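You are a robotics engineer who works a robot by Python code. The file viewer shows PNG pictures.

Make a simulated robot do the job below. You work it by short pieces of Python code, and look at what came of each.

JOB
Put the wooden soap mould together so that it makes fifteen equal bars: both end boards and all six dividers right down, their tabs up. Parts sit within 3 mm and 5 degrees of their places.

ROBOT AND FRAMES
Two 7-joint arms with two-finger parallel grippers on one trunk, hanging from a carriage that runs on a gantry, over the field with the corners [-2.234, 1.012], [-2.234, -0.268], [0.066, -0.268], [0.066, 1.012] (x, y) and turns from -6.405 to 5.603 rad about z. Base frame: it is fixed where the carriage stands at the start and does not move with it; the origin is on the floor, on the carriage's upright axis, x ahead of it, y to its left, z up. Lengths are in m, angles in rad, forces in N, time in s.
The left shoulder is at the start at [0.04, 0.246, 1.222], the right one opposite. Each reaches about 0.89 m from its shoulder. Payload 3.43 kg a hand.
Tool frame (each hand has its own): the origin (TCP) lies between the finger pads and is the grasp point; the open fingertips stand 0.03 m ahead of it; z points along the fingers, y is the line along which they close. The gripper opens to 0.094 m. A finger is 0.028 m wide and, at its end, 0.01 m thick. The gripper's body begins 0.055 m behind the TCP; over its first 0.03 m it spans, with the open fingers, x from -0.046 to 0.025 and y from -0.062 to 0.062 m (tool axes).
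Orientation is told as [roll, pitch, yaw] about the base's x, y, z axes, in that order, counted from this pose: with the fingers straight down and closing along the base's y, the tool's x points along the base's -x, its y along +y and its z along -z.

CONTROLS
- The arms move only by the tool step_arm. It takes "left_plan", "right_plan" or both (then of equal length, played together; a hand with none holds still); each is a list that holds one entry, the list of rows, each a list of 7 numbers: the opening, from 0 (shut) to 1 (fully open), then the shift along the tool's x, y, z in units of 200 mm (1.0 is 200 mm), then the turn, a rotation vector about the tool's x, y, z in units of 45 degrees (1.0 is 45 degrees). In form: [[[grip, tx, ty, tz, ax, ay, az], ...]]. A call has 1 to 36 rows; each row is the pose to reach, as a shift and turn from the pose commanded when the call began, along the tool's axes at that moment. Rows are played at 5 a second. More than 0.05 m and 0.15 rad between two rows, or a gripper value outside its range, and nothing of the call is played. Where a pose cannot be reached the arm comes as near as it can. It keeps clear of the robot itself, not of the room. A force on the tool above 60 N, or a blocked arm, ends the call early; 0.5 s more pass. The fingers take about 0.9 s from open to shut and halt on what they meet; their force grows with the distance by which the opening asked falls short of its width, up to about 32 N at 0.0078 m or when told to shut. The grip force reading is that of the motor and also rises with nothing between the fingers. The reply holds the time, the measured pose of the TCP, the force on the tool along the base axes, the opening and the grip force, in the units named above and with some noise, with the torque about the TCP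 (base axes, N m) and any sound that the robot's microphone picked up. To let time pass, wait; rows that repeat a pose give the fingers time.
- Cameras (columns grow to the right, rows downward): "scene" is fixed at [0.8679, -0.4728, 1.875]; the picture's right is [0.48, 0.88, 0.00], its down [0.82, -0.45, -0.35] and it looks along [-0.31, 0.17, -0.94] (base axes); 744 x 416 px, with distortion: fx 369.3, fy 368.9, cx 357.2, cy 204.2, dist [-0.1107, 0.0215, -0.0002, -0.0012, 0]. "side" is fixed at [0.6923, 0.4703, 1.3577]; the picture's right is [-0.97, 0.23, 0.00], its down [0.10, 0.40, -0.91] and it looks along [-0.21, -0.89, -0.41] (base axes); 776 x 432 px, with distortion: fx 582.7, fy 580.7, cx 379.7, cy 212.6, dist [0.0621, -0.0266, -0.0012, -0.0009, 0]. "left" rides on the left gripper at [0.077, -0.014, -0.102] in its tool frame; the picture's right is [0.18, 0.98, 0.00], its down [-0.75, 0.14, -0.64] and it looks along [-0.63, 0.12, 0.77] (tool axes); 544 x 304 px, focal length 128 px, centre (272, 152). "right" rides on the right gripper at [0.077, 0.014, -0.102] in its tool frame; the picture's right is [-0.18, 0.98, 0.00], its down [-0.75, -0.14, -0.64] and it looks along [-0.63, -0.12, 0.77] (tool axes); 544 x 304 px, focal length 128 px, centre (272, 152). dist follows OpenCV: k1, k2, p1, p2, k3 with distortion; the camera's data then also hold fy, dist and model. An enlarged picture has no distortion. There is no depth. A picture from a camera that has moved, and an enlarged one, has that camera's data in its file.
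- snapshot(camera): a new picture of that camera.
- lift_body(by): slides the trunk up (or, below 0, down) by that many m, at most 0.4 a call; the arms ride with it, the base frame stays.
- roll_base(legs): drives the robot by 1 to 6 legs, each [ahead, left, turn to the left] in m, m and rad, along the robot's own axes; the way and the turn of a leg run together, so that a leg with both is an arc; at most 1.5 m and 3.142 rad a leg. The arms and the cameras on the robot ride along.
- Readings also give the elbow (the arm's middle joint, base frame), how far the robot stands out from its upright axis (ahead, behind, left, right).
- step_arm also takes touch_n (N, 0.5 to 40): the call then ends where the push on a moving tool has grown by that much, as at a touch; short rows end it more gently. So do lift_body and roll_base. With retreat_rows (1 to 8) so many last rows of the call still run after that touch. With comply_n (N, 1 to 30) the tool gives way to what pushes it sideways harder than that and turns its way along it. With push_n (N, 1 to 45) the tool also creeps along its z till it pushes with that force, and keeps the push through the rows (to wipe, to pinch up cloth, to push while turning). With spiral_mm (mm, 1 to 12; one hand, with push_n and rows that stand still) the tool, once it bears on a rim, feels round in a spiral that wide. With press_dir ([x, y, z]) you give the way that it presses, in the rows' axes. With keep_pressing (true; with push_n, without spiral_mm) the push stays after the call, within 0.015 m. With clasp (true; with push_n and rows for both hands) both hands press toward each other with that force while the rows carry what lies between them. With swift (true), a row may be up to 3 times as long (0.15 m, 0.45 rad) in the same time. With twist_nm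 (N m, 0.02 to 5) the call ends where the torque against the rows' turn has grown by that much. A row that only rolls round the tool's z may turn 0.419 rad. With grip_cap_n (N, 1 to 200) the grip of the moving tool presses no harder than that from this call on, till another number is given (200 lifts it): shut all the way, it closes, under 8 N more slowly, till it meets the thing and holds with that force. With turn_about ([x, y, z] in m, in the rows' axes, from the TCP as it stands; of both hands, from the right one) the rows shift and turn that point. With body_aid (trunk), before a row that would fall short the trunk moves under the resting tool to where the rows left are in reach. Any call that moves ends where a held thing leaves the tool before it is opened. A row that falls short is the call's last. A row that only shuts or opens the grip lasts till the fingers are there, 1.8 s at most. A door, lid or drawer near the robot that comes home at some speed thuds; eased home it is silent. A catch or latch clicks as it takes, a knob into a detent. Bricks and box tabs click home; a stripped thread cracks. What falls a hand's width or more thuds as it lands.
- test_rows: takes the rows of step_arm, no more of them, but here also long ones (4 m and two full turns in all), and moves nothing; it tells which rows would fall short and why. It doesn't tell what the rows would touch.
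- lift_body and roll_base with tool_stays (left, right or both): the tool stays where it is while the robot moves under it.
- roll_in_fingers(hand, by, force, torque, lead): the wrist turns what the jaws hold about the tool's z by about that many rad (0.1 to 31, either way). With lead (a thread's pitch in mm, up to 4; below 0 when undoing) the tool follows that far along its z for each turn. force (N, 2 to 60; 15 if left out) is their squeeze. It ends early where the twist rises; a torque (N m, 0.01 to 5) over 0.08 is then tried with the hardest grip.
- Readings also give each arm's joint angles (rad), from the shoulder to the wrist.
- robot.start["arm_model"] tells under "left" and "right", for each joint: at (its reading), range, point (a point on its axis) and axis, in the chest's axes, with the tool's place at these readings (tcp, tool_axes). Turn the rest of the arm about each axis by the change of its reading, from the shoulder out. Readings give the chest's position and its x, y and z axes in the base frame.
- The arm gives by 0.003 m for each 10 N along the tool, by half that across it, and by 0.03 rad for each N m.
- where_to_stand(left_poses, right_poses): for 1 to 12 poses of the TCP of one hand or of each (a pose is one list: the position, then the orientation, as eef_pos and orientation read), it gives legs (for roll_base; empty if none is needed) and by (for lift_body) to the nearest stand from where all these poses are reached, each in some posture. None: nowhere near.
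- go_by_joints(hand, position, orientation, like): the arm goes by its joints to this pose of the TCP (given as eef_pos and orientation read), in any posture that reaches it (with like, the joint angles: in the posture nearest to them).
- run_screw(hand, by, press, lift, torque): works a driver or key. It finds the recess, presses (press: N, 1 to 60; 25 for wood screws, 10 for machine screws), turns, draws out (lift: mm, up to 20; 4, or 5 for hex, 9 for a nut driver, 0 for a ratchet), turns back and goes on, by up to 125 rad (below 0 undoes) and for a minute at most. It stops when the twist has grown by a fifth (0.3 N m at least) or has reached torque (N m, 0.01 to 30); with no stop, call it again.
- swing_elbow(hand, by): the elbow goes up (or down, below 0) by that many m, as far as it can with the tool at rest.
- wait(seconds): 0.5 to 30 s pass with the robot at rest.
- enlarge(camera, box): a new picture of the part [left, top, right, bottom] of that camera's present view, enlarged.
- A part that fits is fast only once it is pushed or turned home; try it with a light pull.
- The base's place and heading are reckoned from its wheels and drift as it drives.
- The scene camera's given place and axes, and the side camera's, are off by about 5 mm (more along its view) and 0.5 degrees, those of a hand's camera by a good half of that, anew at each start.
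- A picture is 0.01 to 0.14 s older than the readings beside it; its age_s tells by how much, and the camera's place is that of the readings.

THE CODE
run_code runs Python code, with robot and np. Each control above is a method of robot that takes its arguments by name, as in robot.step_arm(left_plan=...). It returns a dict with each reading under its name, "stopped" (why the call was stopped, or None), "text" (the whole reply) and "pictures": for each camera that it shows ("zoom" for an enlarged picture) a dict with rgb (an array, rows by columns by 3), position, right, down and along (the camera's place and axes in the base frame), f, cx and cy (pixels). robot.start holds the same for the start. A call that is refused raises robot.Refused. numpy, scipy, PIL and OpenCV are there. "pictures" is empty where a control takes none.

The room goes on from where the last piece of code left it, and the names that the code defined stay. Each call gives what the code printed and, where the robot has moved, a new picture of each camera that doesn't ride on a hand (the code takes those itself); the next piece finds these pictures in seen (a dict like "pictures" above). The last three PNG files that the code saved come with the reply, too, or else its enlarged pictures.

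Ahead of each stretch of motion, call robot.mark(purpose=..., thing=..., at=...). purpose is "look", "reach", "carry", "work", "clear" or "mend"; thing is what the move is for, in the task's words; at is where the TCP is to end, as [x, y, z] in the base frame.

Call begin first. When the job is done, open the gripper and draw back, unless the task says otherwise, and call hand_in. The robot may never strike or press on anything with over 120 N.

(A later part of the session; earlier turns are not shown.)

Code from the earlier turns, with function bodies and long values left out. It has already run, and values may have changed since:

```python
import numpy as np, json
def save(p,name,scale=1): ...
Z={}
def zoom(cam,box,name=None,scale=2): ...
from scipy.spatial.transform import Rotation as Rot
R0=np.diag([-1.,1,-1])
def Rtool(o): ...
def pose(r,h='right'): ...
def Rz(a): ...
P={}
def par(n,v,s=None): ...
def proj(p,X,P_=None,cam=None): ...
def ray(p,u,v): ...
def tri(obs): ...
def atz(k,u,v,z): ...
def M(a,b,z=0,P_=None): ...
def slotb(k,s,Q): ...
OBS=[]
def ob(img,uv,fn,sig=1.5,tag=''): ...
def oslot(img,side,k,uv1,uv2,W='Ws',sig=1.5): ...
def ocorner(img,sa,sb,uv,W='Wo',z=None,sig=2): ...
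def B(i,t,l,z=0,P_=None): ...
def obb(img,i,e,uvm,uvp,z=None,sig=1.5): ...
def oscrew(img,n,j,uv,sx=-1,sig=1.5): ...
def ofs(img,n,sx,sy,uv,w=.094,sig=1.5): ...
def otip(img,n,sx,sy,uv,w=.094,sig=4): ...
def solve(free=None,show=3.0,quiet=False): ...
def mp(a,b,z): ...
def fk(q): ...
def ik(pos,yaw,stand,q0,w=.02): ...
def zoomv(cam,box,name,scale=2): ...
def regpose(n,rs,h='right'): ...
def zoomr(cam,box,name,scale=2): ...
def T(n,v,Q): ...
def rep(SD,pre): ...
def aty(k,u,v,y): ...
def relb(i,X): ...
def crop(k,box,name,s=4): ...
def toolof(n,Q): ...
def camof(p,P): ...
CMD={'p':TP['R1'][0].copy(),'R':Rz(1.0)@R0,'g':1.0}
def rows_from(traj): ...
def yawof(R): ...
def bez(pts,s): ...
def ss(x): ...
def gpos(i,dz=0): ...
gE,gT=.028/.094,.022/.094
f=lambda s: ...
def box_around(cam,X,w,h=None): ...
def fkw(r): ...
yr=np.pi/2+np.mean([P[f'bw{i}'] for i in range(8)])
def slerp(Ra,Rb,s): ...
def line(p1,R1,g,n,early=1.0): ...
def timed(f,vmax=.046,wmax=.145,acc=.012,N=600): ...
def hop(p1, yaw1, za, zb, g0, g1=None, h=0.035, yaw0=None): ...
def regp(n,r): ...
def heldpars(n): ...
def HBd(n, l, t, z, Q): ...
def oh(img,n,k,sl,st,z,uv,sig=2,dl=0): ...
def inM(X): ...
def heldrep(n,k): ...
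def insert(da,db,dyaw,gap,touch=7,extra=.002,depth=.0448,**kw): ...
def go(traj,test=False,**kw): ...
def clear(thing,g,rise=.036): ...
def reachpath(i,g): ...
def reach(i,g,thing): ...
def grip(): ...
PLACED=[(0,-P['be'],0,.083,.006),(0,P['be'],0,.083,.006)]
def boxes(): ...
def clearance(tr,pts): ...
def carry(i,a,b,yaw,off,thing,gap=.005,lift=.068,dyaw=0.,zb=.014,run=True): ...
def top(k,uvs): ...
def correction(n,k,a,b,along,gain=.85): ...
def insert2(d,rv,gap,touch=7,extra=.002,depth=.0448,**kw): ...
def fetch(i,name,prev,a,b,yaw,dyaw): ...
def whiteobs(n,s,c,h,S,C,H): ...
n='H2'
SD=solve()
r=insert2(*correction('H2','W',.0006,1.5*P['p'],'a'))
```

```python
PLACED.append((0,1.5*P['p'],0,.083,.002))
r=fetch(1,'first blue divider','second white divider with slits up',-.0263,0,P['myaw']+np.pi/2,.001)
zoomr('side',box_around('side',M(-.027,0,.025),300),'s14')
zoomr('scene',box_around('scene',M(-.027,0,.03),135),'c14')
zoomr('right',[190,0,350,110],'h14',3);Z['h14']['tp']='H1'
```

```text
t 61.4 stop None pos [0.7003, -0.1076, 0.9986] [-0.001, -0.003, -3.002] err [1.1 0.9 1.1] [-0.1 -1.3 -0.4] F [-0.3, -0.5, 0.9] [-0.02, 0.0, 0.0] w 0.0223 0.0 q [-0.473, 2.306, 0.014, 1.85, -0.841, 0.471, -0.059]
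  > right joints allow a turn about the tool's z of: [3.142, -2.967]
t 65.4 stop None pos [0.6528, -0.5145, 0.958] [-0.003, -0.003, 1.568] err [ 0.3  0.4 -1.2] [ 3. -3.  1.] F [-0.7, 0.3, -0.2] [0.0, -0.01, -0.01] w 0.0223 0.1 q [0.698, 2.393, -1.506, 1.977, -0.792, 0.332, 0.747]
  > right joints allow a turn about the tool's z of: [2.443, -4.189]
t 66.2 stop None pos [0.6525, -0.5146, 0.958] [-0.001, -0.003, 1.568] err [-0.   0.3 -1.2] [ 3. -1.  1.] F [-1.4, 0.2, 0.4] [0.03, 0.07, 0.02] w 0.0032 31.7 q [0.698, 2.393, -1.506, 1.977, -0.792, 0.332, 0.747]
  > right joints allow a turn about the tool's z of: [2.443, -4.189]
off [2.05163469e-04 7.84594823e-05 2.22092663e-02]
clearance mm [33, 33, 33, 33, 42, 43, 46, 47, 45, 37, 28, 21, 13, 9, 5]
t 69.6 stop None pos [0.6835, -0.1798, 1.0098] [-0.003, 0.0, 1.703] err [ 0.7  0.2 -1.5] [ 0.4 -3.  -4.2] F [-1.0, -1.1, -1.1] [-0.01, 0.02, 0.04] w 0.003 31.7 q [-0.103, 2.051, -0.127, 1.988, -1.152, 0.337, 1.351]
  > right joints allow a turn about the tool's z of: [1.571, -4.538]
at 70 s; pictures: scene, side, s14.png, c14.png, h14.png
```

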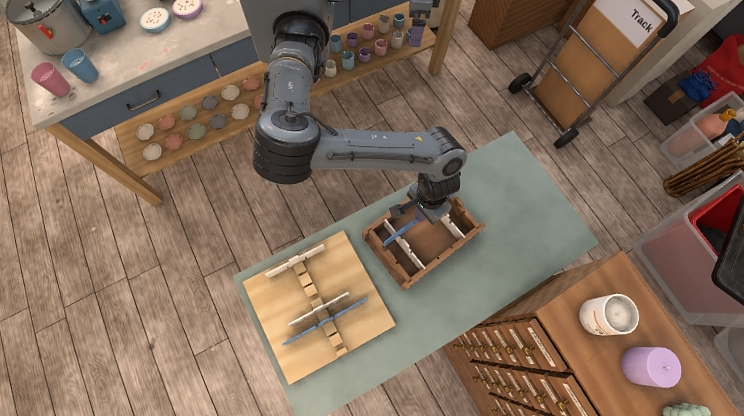

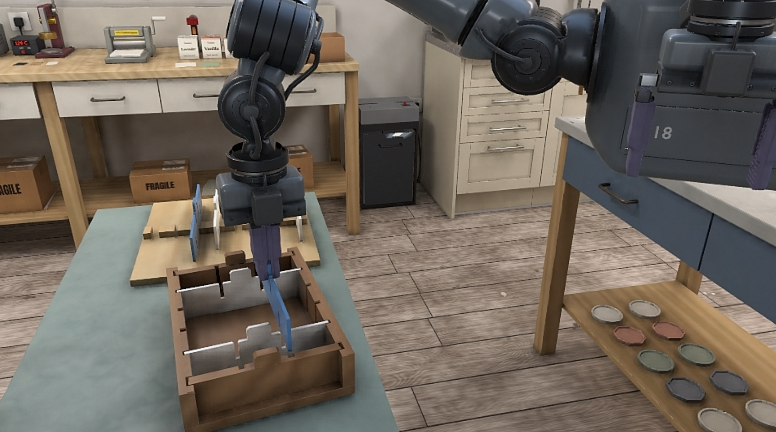

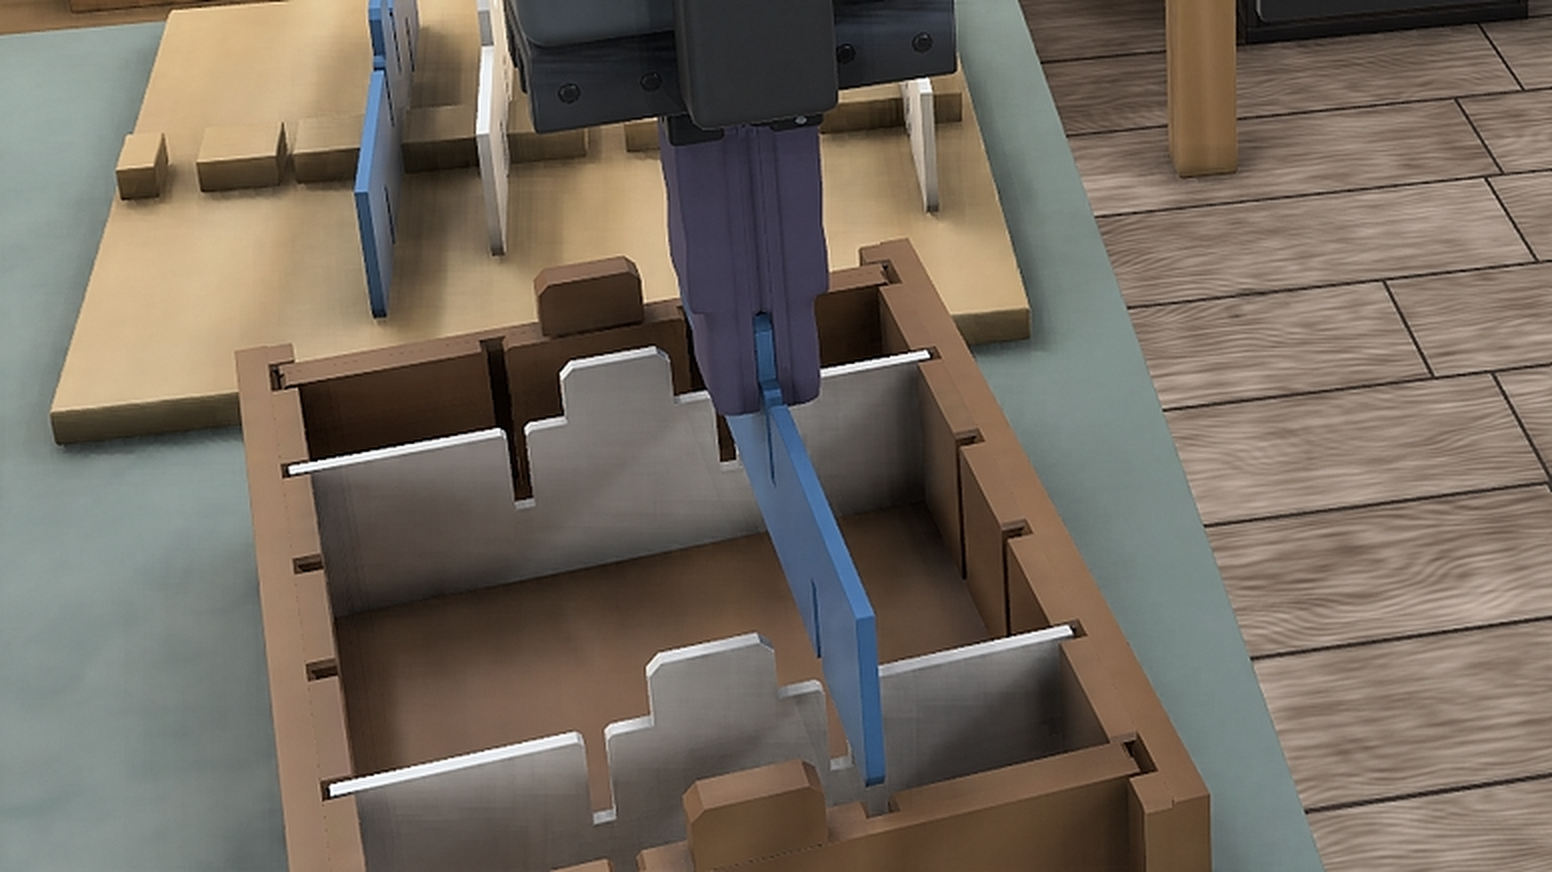

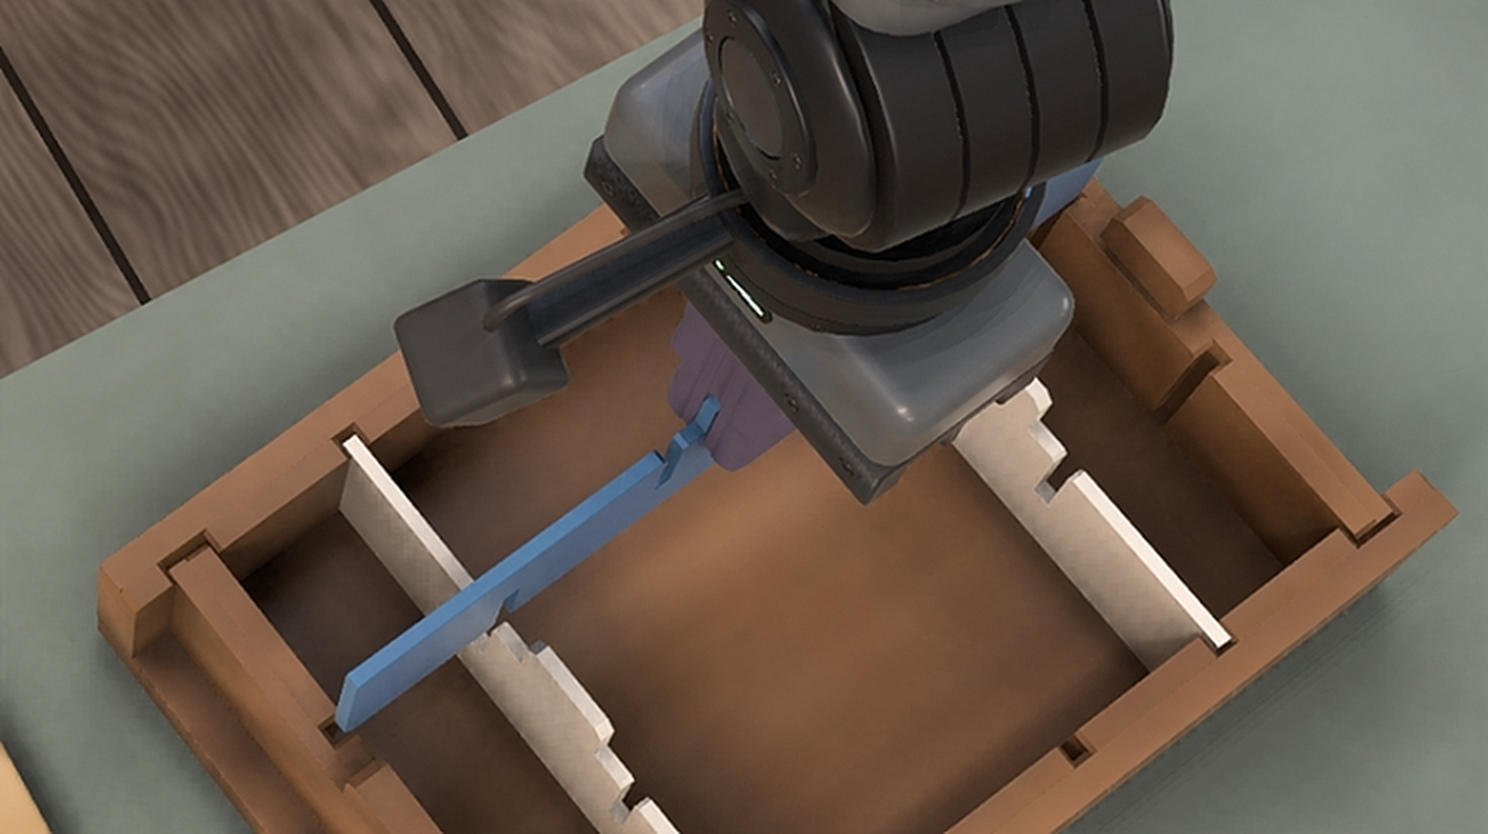

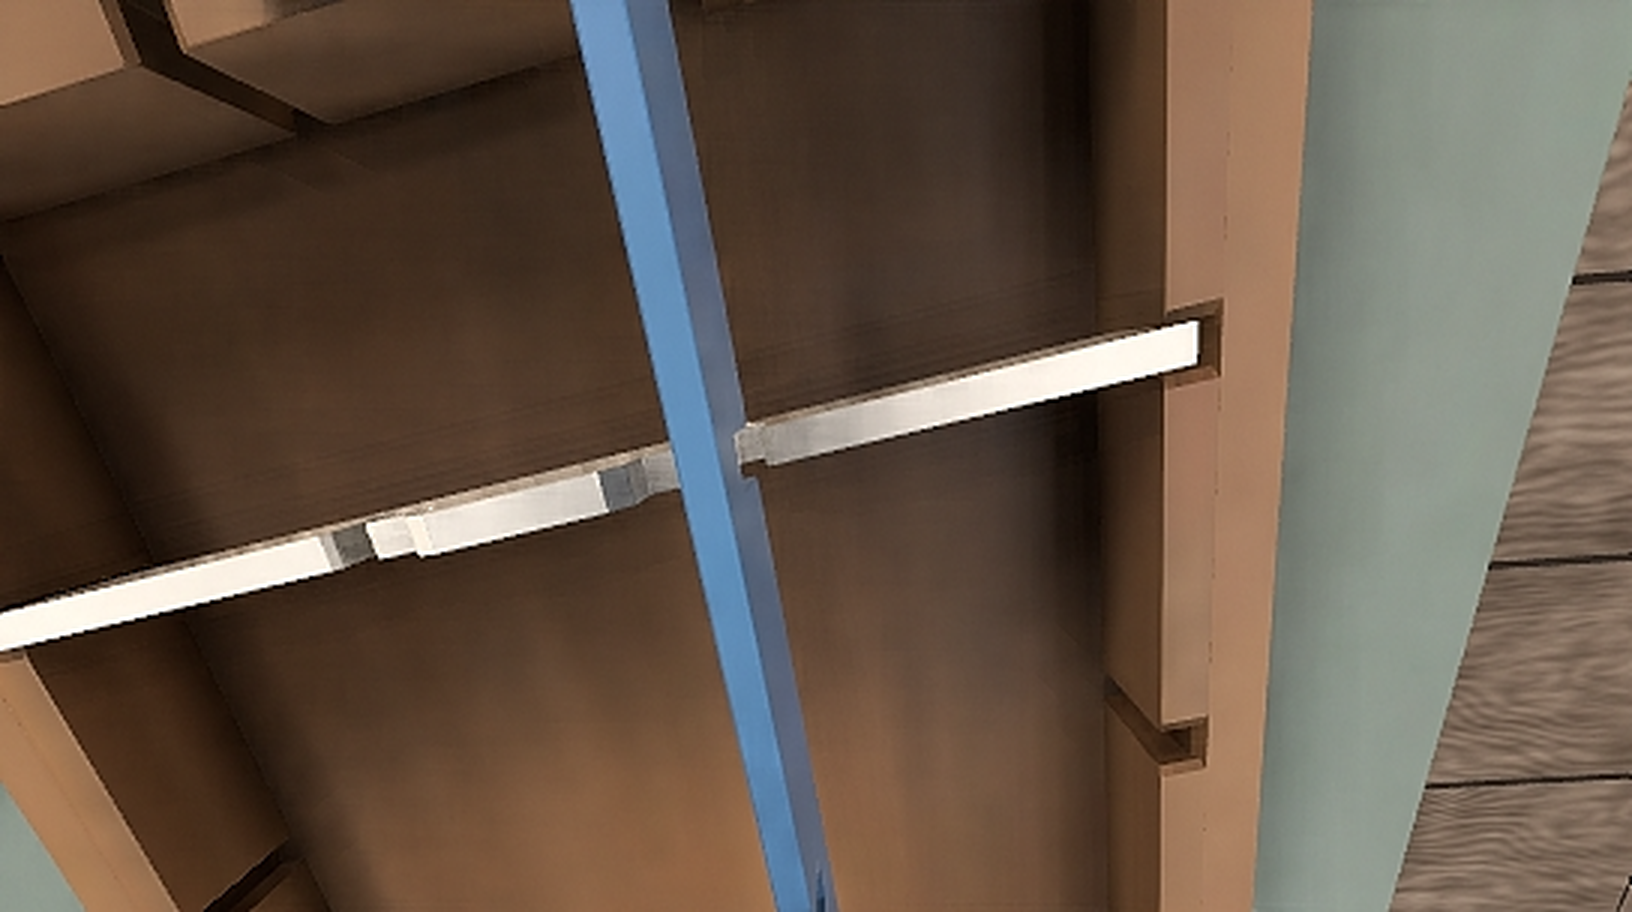

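```python
zoomr('side',box_around('side',M(-.027,.1,.018),150),'s14b')
zoomr('scene',box_around('scene',M(-.01,-.08,.02),124),'c14b')
print(Z['s14b']['f'],Z['c14b']['f'])
```

```text
3033.8 2165.3
at 70 s; pictures: s14b.png, c14b.png
```

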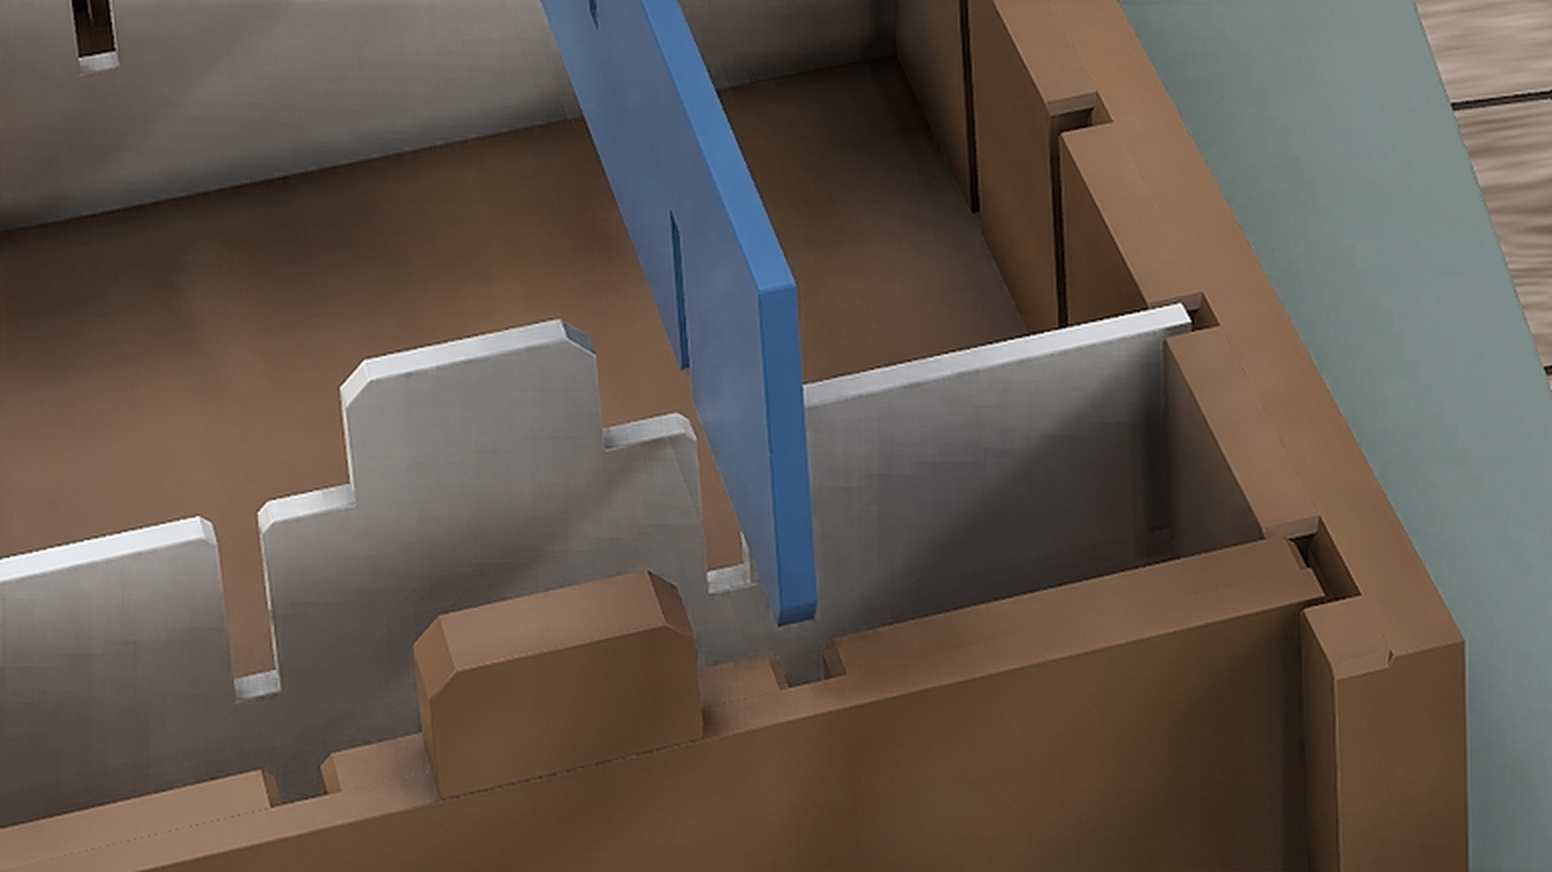

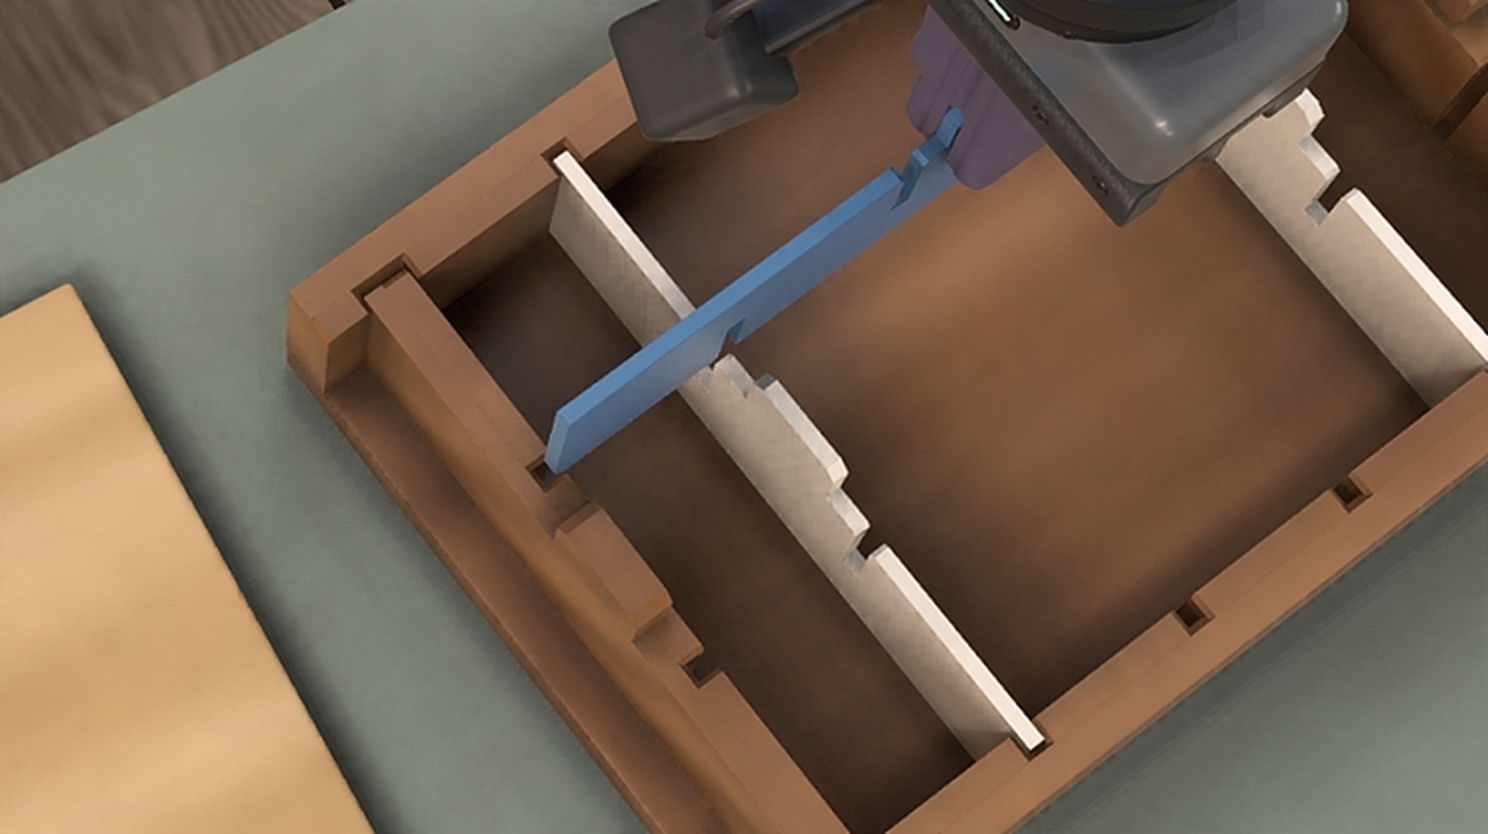

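```python
n='H1'
def oline(img,n,k,st,uv,l0,z=0,sig=2):
    key=f'{n}_l{len(OBS)}';par(key,l0,.05)
    ob(img,uv,lambda Q:HBd(n,Q[key],st*Q['t'+k],z,Q),sig,'line')
oh('s14b',n,'B',-1,-1,0,(758,293));oh('s14b',n,'B',-1,1,0,(795,287));oh('s14b',n,'B',-1,-1,.0418,(778,610),3);oh('s14b',n,'B',-1,1,.0418,(816,603),3);oh('s14b',n,'B',-1,-1,'b',(779,626),2.5,dl=.003);oh('s14b',n,'B',-1,1,'b',(815,619),2.5,dl=.003)
oh('c14b',n,'B',1,1,0,(557,408));oh('c14b',n,'B',1,-1,0,(569,423));oh('c14b',n,'B',1,1,.0418,(544,459),2.5);oh('c14b',n,'B',1,-1,.0418,(555,474),2.5)
oh('c14b',n,'B',1,1,0,(890,168),2.5,dl=.1171-.0263)
for j,uv in zip((-2,-1,1,2),((569,92),(651,81),(846,53),(922,42))): oscrew('s14',n,j,uv)
oslot('h14',-1,1,(1223,298),(1221,373));oslot('h14',-1,2,(1208,717),(1206,765))
oline('h14',n,'B',-1,(569,0),.1);oline('h14',n,'B',-1,(774,912),.03)
ocorner('s14b',-1,1,(1464,640));oslot('s14b',-1,3,(1098,92),(1113,122));oslot('s14b',-1,4,(1201,292),(1218,325));oslot('s14b',-1,5,(1318,517),(1360,595));ocorner('c14b',-1,-1,(289,292))
SD=solve();rep(SD,('m','H1'))
heldrep(n,'B');print(toolof(n,P)[0],CMD['p'],Rot.from_matrix(toolof(n,P)[1]@CMD['R'].T).as_rotvec())
def onb(k,uvs,b):
    out=[]
    for u,v in uvs:
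        t,d=ray(Z[k],u,v);t=inM(t);d=Rz(-P['myaw'])@d;X=t+d*(b-t[1])/d[1];out.append((X*1000).round(1))
    return np.array(out)
print('E+ grooves',np.array(top('s14b',[(780,688),(847,674),(271,808),(341,791)])))
print('E- grooves',np.array(top('c14b',[(526,470),(544,492),(680,666),(699,688)])))
print('W4',onb('s14b',[(708,595),(750,586),(236,703),(281,693),(1192,319)],1.5*P['p']+.002))
print('W1',onb('s14b',[(80,74),(119,68)],-1.5*P['p']+.002),np.array(top('h14',[(1198,321),(1198,363),(765,425),(772,465)])),np.array(top('c14b',[(552,160),(565,150),(1031,750),(1045,739)])))
```

```text
rms 0.5981291739560062
mx=709.0±0.3; my=-176.6±0.3; mz=939.1±0.3; myaw=135.2±1.0; H1_t0=-0.4±0.3; H1_r0=0.7±1.5; H1_t1=0.0±0.3; H1_r1=-1.2±1.2; H1_t2=0.6±0.3; H1_r2=0.8±1.3; H1_h0=0.4±0.3; H1_w0=-1.7±3.1; H1_h1=0.0±0.1; H1_w1=7.8±4.2; H1_h2=-0.9±0.5; H1_w2=-0.5±1.5; H1_l398=98.6±0.4; H1_l399=28.6±0.4
bottom end 1 [ -26.14 -117.52    5.66] top [ -26.25 -117.2    50.51]
bottom end -1 [-25.75 116.82   3.97] top [-25.87 117.14  48.81]
[ 0.68307403 -0.1797729   1.01042067] [ 0.68283029 -0.18002617  1.0112657 ] [ 0.00110042 -0.0042079  -0.00337782]
E+ grooves [[-22.6 119.7]
 [-29.9 119.9]
 [ 31.5 120. ]
 [ 24.2 119.9]]
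E- grooves [[ -29.9 -120.2]
 [ -23.6 -120.1]
 [  24.4 -120.2]
 [  30.7 -119.8]]
W4 [[-23.8  71.  -23.1]
 [-28.7  71.  -23.2]
 [ 30.1  71.  -23.4]
 [ 25.1  71.  -23.4]
 [-82.9  71.    0.5]]
W1 [[ 30.1 -67.  -23. ]
 [ 25.1 -67.  -23.2]] [[-82.9 -70.9]
 [-83.  -67. ]
 [-29.8 -71. ]
 [-29.7 -66.9]] [[-83.2 -71.3]
 [-83.4 -67.4]
 [ 83.9 -70.7]
 [ 83.9 -66.7]]
at 70 s; pictures: none, as the robot has not moved
```

```python
d,rv,gap=correction('H1','B',-.0264,0,'b');rv[2]=0
r=insert2(d,rv,gap)
regp('I1',r)
zoomr('side',box_around('side',M(0,.02,0),300),'s15')
zoomr('scene',box_around('scene',M(0,0,0),135),'c15')
```

```text
rot mrad [6.1 1.1 1.4] shift mm [-0.38 -0.06  0.  ] gap 4.9
t 72.8 stop None pos [0.6828, -0.1799, 0.9618] [0.006, -0.005, 1.704] err [0.3 0.2 2.2] [-1.8  4.7 -3.2] F [-1.1, -0.8, 4.8] [0.03, 0.04, 0.05] w 0.003 32.1 q [-0.225, 1.986, -0.112, 1.969, -1.089, 0.246, 1.349]
  > right joints allow a turn about the tool's z of: [1.745, -4.538]
TCP in mould [-26.4   0.3  22.7]
at 73 s; pictures: scene, side, s15.png, c15.png
```

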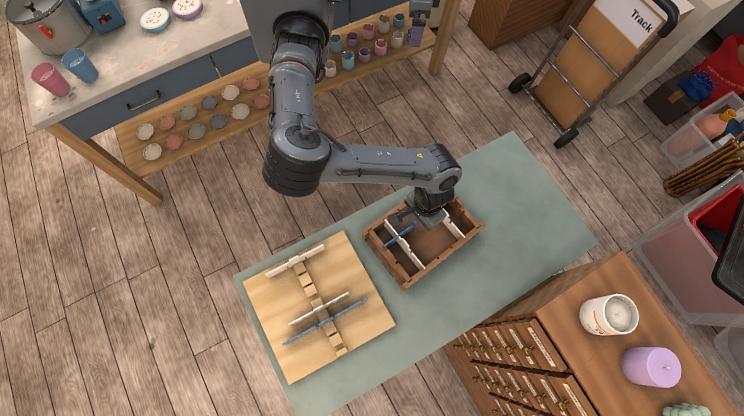

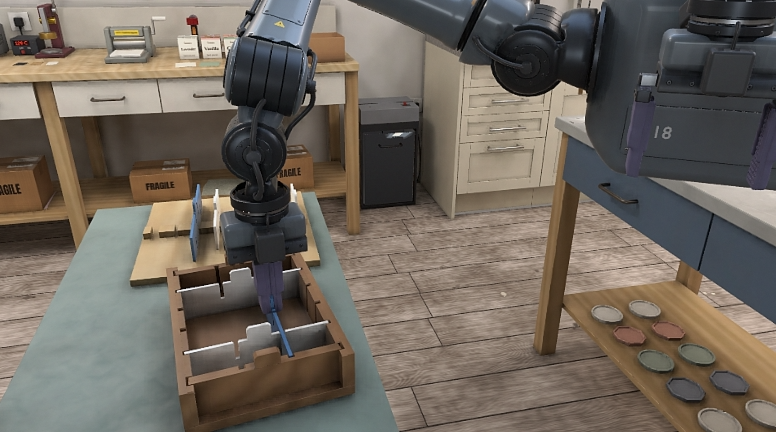

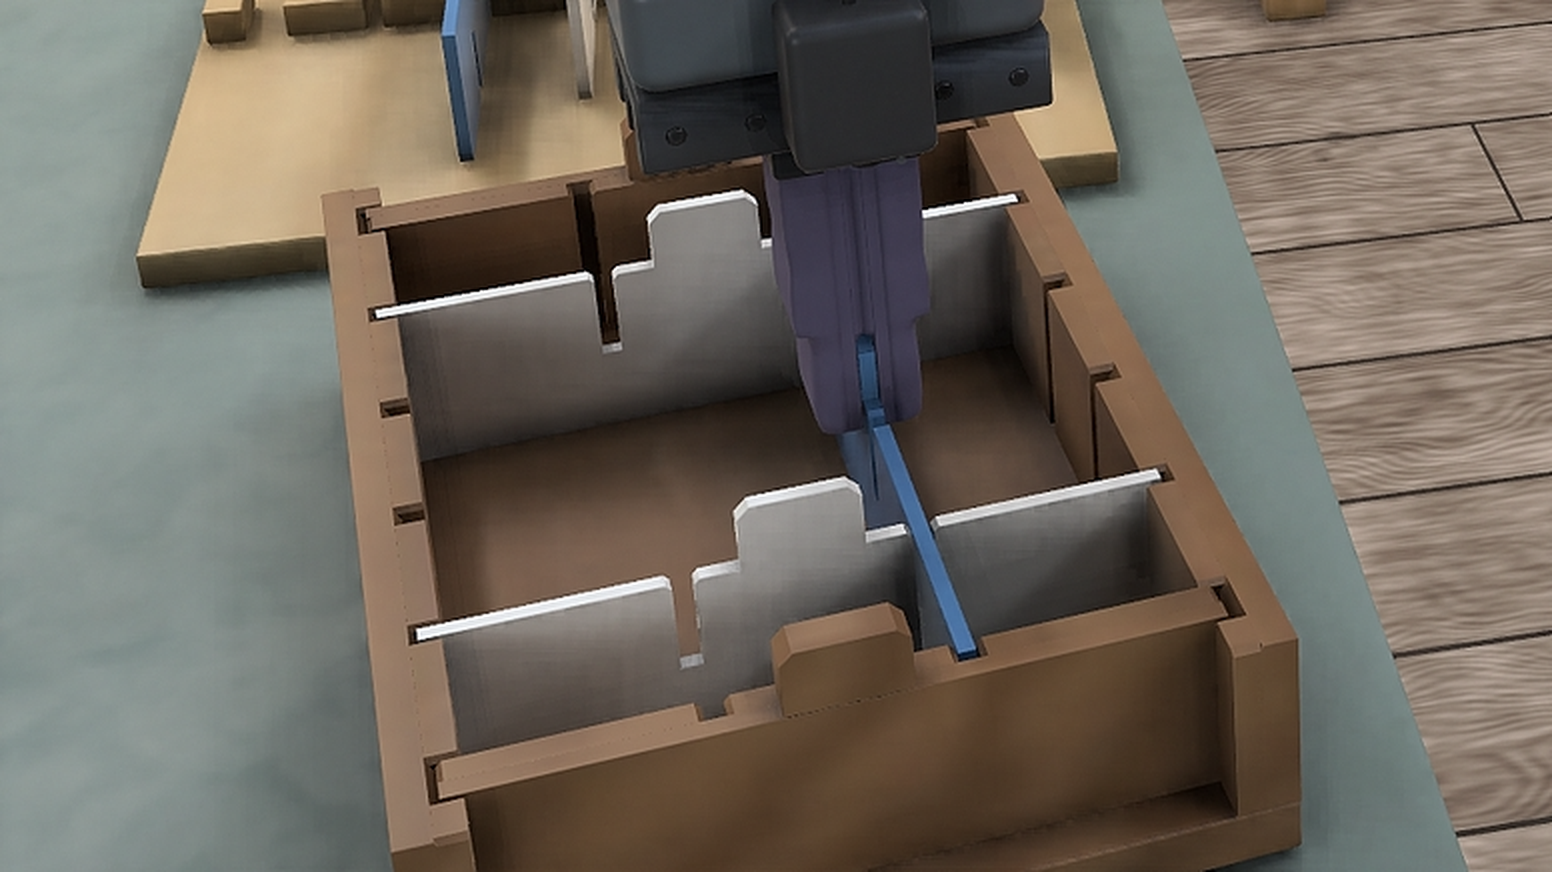

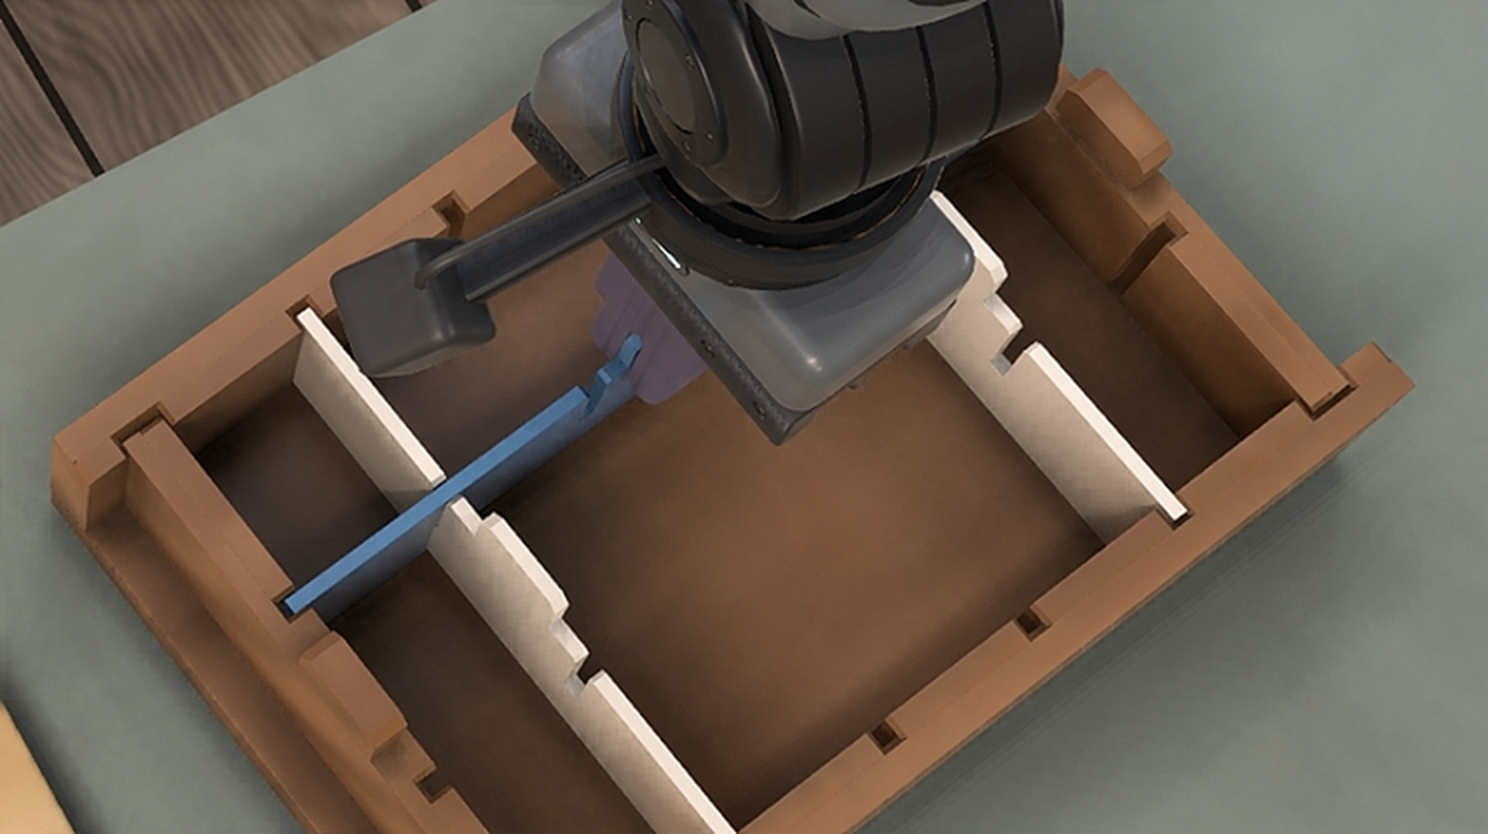

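```python
PLACED.append((-.0264,0,1,.117,.002))
r=fetch(5,'second blue divider','first blue divider',.0274,0,P['myaw']+np.pi/2,.001)
zoomr('side',box_around('side',M(.027,.09,.035),190),'s16b')
zoomr('scene',box_around('scene',M(.02,-.03,.03),124),'c16')
zoomr('right',[190,0,350,110],'h16',3);Z['h16']['tp']='H5'
```

```text
t 74.9 stop None pos [0.6833, -0.1796, 0.9971] [0.004, -0.005, 1.704] err [ 0.8  0.5 -0.5] [-1.5  2.7 -3.2] F [-0.2, 0.4, 0.0] [-0.02, 0.02, -0.02] w 0.0222 0.0 q [-0.129, 2.025, -0.124, 1.981, -1.145, 0.312, 1.346]
  > right joints allow a turn about the tool's z of: [1.571, -4.538]
t 78.1 stop None pos [0.793, -0.5156, 0.9583] [0.0, -0.003, 1.565] err [ 0.4  0.2 -0.9] [ 3. -0. -2.] F [0.2, 0.2, 0.6] [0.0, 0.02, 0.05] w 0.0222 0.1 q [0.412, 2.086, -1.25, 1.431, -0.843, 0.565, 0.668]
  > right joints allow a turn about the tool's z of: [2.618, -4.887]
t 78.9 stop None pos [0.793, -0.5152, 0.9586] [0.0, -0.003, 1.565] err [ 0.4  0.6 -0.6] [ 3. -0. -2.] F [-0.1, 0.1, 0.3] [-0.04, 0.01, 0.03] w 0.0032 32.4 q [0.41, 2.087, -1.248, 1.433, -0.843, 0.567, 0.668]
  > right joints allow a turn about the tool's z of: [2.618, -4.887]
off [0.00024181 0.00029213 0.02263879]
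clearance mm [33, 33, 33, 32, 36, 37, 37, 36, 33, 29, 25, 20, 15, 9, 5]
t 82.4 stop None pos [0.7361, -0.1728, 1.0115] [-0.004, -0.001, 1.701] err [-0.  -0.1 -0.1] [ 1.5 -3.8 -6. ] F [-0.8, -0.8, -1.0] [-0.02, -0.01, 0.05] w 0.003 32.0 q [-0.284, 2.133, -0.08, 1.785, -1.052, 0.436, 1.262]
  > right joints allow a turn about the tool's z of: [1.745, -4.538]
at 82 s; pictures: scene, side, s16b.png, c16.png, h16.png
```

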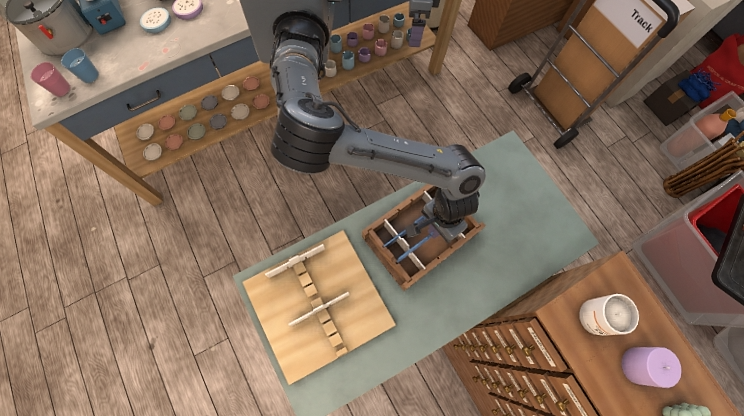

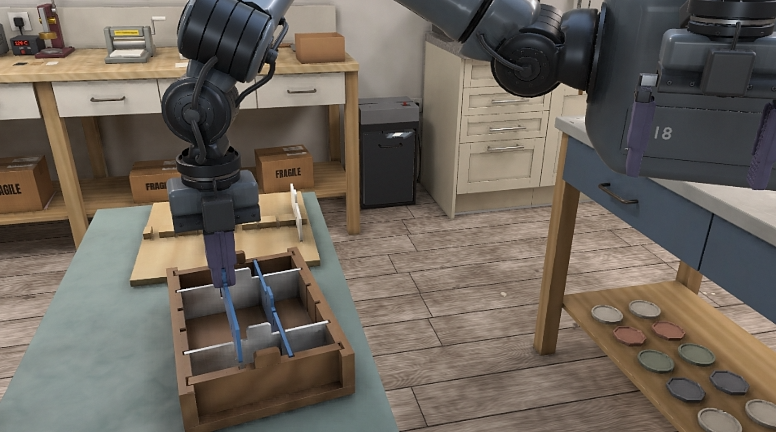

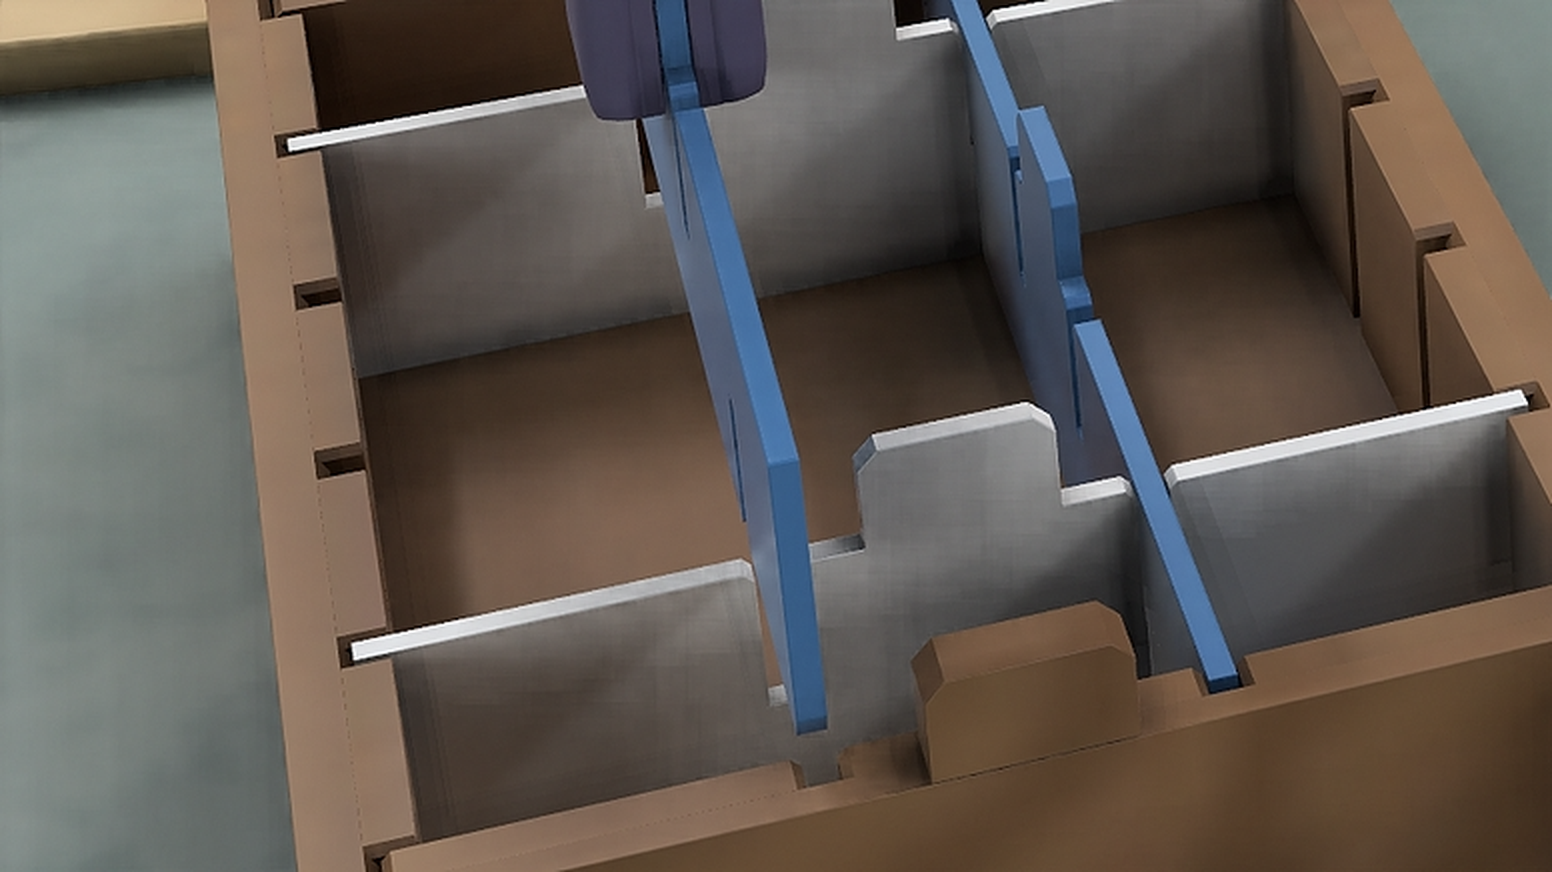

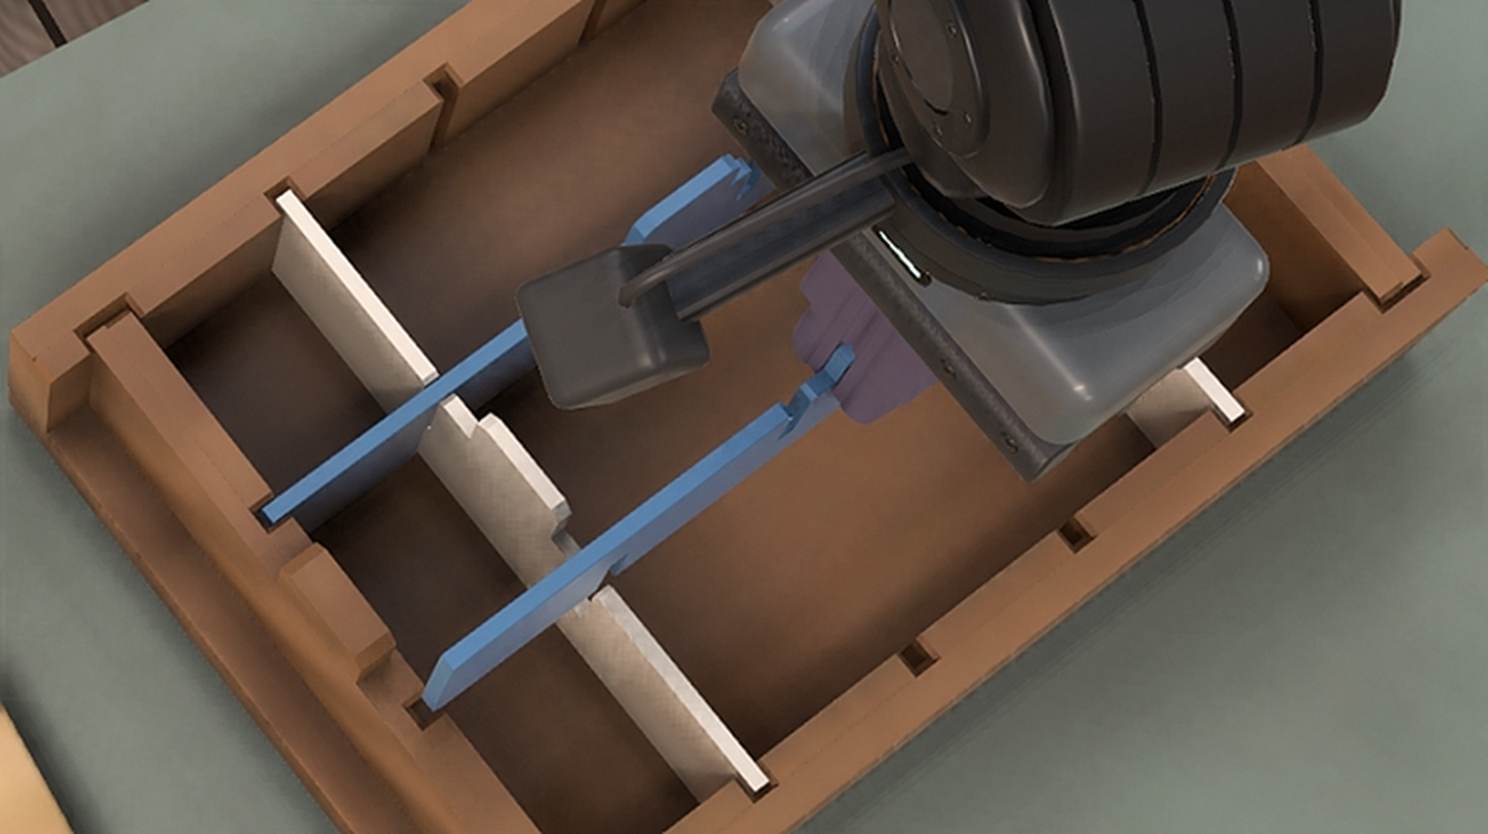

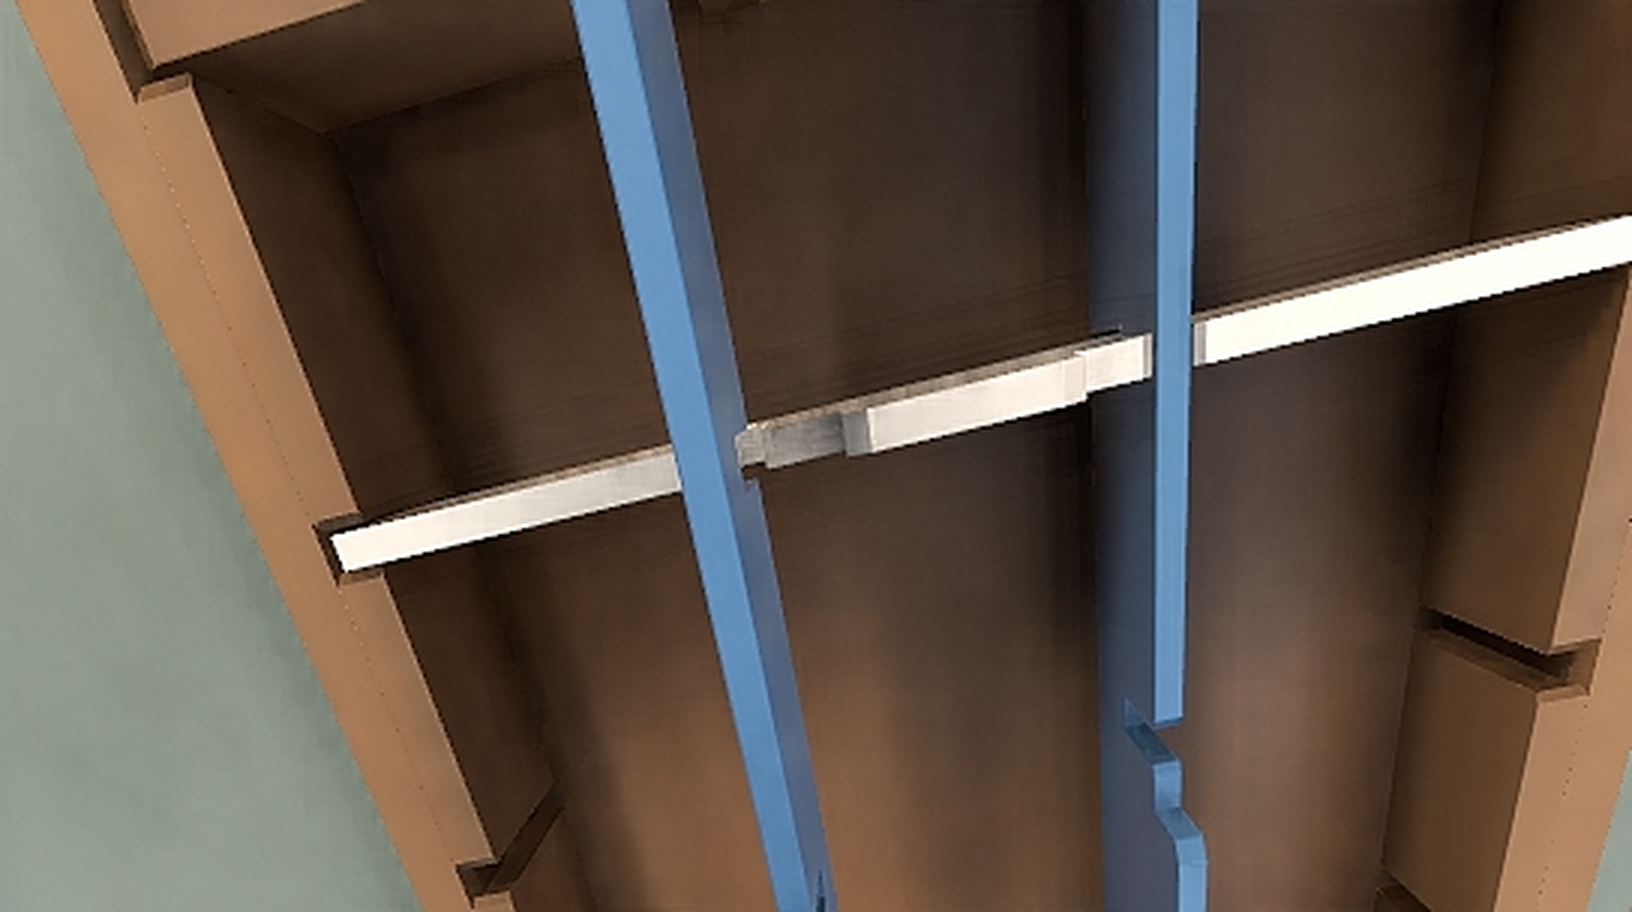

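```python
n='H5'
oh('s16b',n,'B',-1,-1,0,(768,463));oh('s16b',n,'B',-1,1,0,(798,459));oh('s16b',n,'B',-1,-1,.0418,(796,722),3);oh('s16b',n,'B',-1,1,.0418,(827,716),3);oh('s16b',n,'B',-1,-1,'b',(797,735),2.5,dl=.003);oh('s16b',n,'B',-1,1,'b',(827,729),2.5,dl=.003)
oh('c16',n,'B',1,1,0,(441,655));oh('c16',n,'B',1,-1,0,(453,670));oh('c16',n,'B',1,1,.0418,(422,696),2.5);oh('c16',n,'B',1,-1,.0418,(433,711),2.5)
oh('c16',n,'B',1,1,0,(779,403),2.5,dl=.1171-.0263)
oslot('h16',1,1,(312,524),(339,587));oslot('h16',1,2,(456,869),(474,909));oslot('h16',1,0,None,(137,101));oslot('h16',-1,2,(1598,638),(1589,693))
oline('h16',n,'B',-1,(569,0),.1);oline('h16',n,'B',-1,(774,912),.03)
oslot('s16b',1,2,(294,285),(298,311));oslot('s16b',1,3,(313,452),(317,479));oslot('s16b',1,4,(337,637),(341,667));oslot('s16b',-1,3,(1449,222),(1464,245));ocorner('c16',-1,-1,(11,331))
SD=solve();rep(SD,('m','H5'))
heldrep(n,'B');print(toolof(n,P)[0],CMD['p'],Rot.from_matrix(toolof(n,P)[1]@CMD['R'].T).as_rotvec())
print('E+ grooves',np.array(top('s16b',[(797,789),(852,777),(1199,696),(1254,685)])))
print('E- grooves',np.array(top('c16',[(405,706),(424,729),(251,511),(268,534)])))
print('blue1',np.array(top('s16b',[(1209,682),(1238,677),(1076,323),(1100,320)])),np.array(top('c16',[(263,511),(273,524)])),np.array(top('h16',[(1155,720),(1182,714),(1154,768),(1179,763)])))
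print('W ends',np.array(top('s16b',[(351,661),(1529,403),(288,152)])))
```

```text
rms 0.6155441440562888
mx=709.0±0.3; my=-176.6±0.3; mz=939.1±0.3; myaw=135.0±0.9; H5_t0=0.5±0.3; H5_r0=0.0±1.4; H5_t1=-0.1±0.3; H5_r1=0.1±1.3; H5_t2=-0.2±0.3; H5_r2=0.9±0.9; H5_h0=0.1±0.3; H5_w0=-0.8±3.1; H5_h1=0.0±0.2; H5_w1=2.9±4.7; H5_h2=-0.1±0.5; H5_w2=-1.9±1.3; H5_l426=99.2±0.4; H5_l427=28.6±0.4
bottom end 1 [  27.9  -117.42    4.98] top [  27.76 -117.34   49.97]
bottom end -1 [ 28.36 116.99   4.53] top [ 28.22 117.08  49.52]
[ 0.73663347 -0.17293673  1.01127046] [ 0.73611917 -0.17270661  1.01156161] [ 0.00153075 -0.00371698 -0.00502419]
E+ grooves [[ 31.5 119.8]
 [ 24.4 119.9]
 [-22.2 119.8]
 [-29.7 120.1]]
E- grooves [[  24.5 -119.8]
 [  30.9 -119.6]
 [ -29.5 -120. ]
 [ -23.2 -120.2]]
blue1 [[-24.1 117.3]
 [-28.1 117.7]
 [-24.6  26.1]
 [-28.2  26.6]] [[ -27.9 -117.9]
 [ -24.3 -117.9]] [[-24.4 -27.5]
 [-28.3 -27.5]
 [-24.3 -20.7]
 [-28.  -20.8]]
W ends [[ 84.3  71.3]
 [-83.1  70.5]
 [ 84.  -66.8]]
at 82 s; pictures: none, as the robot has not moved
```

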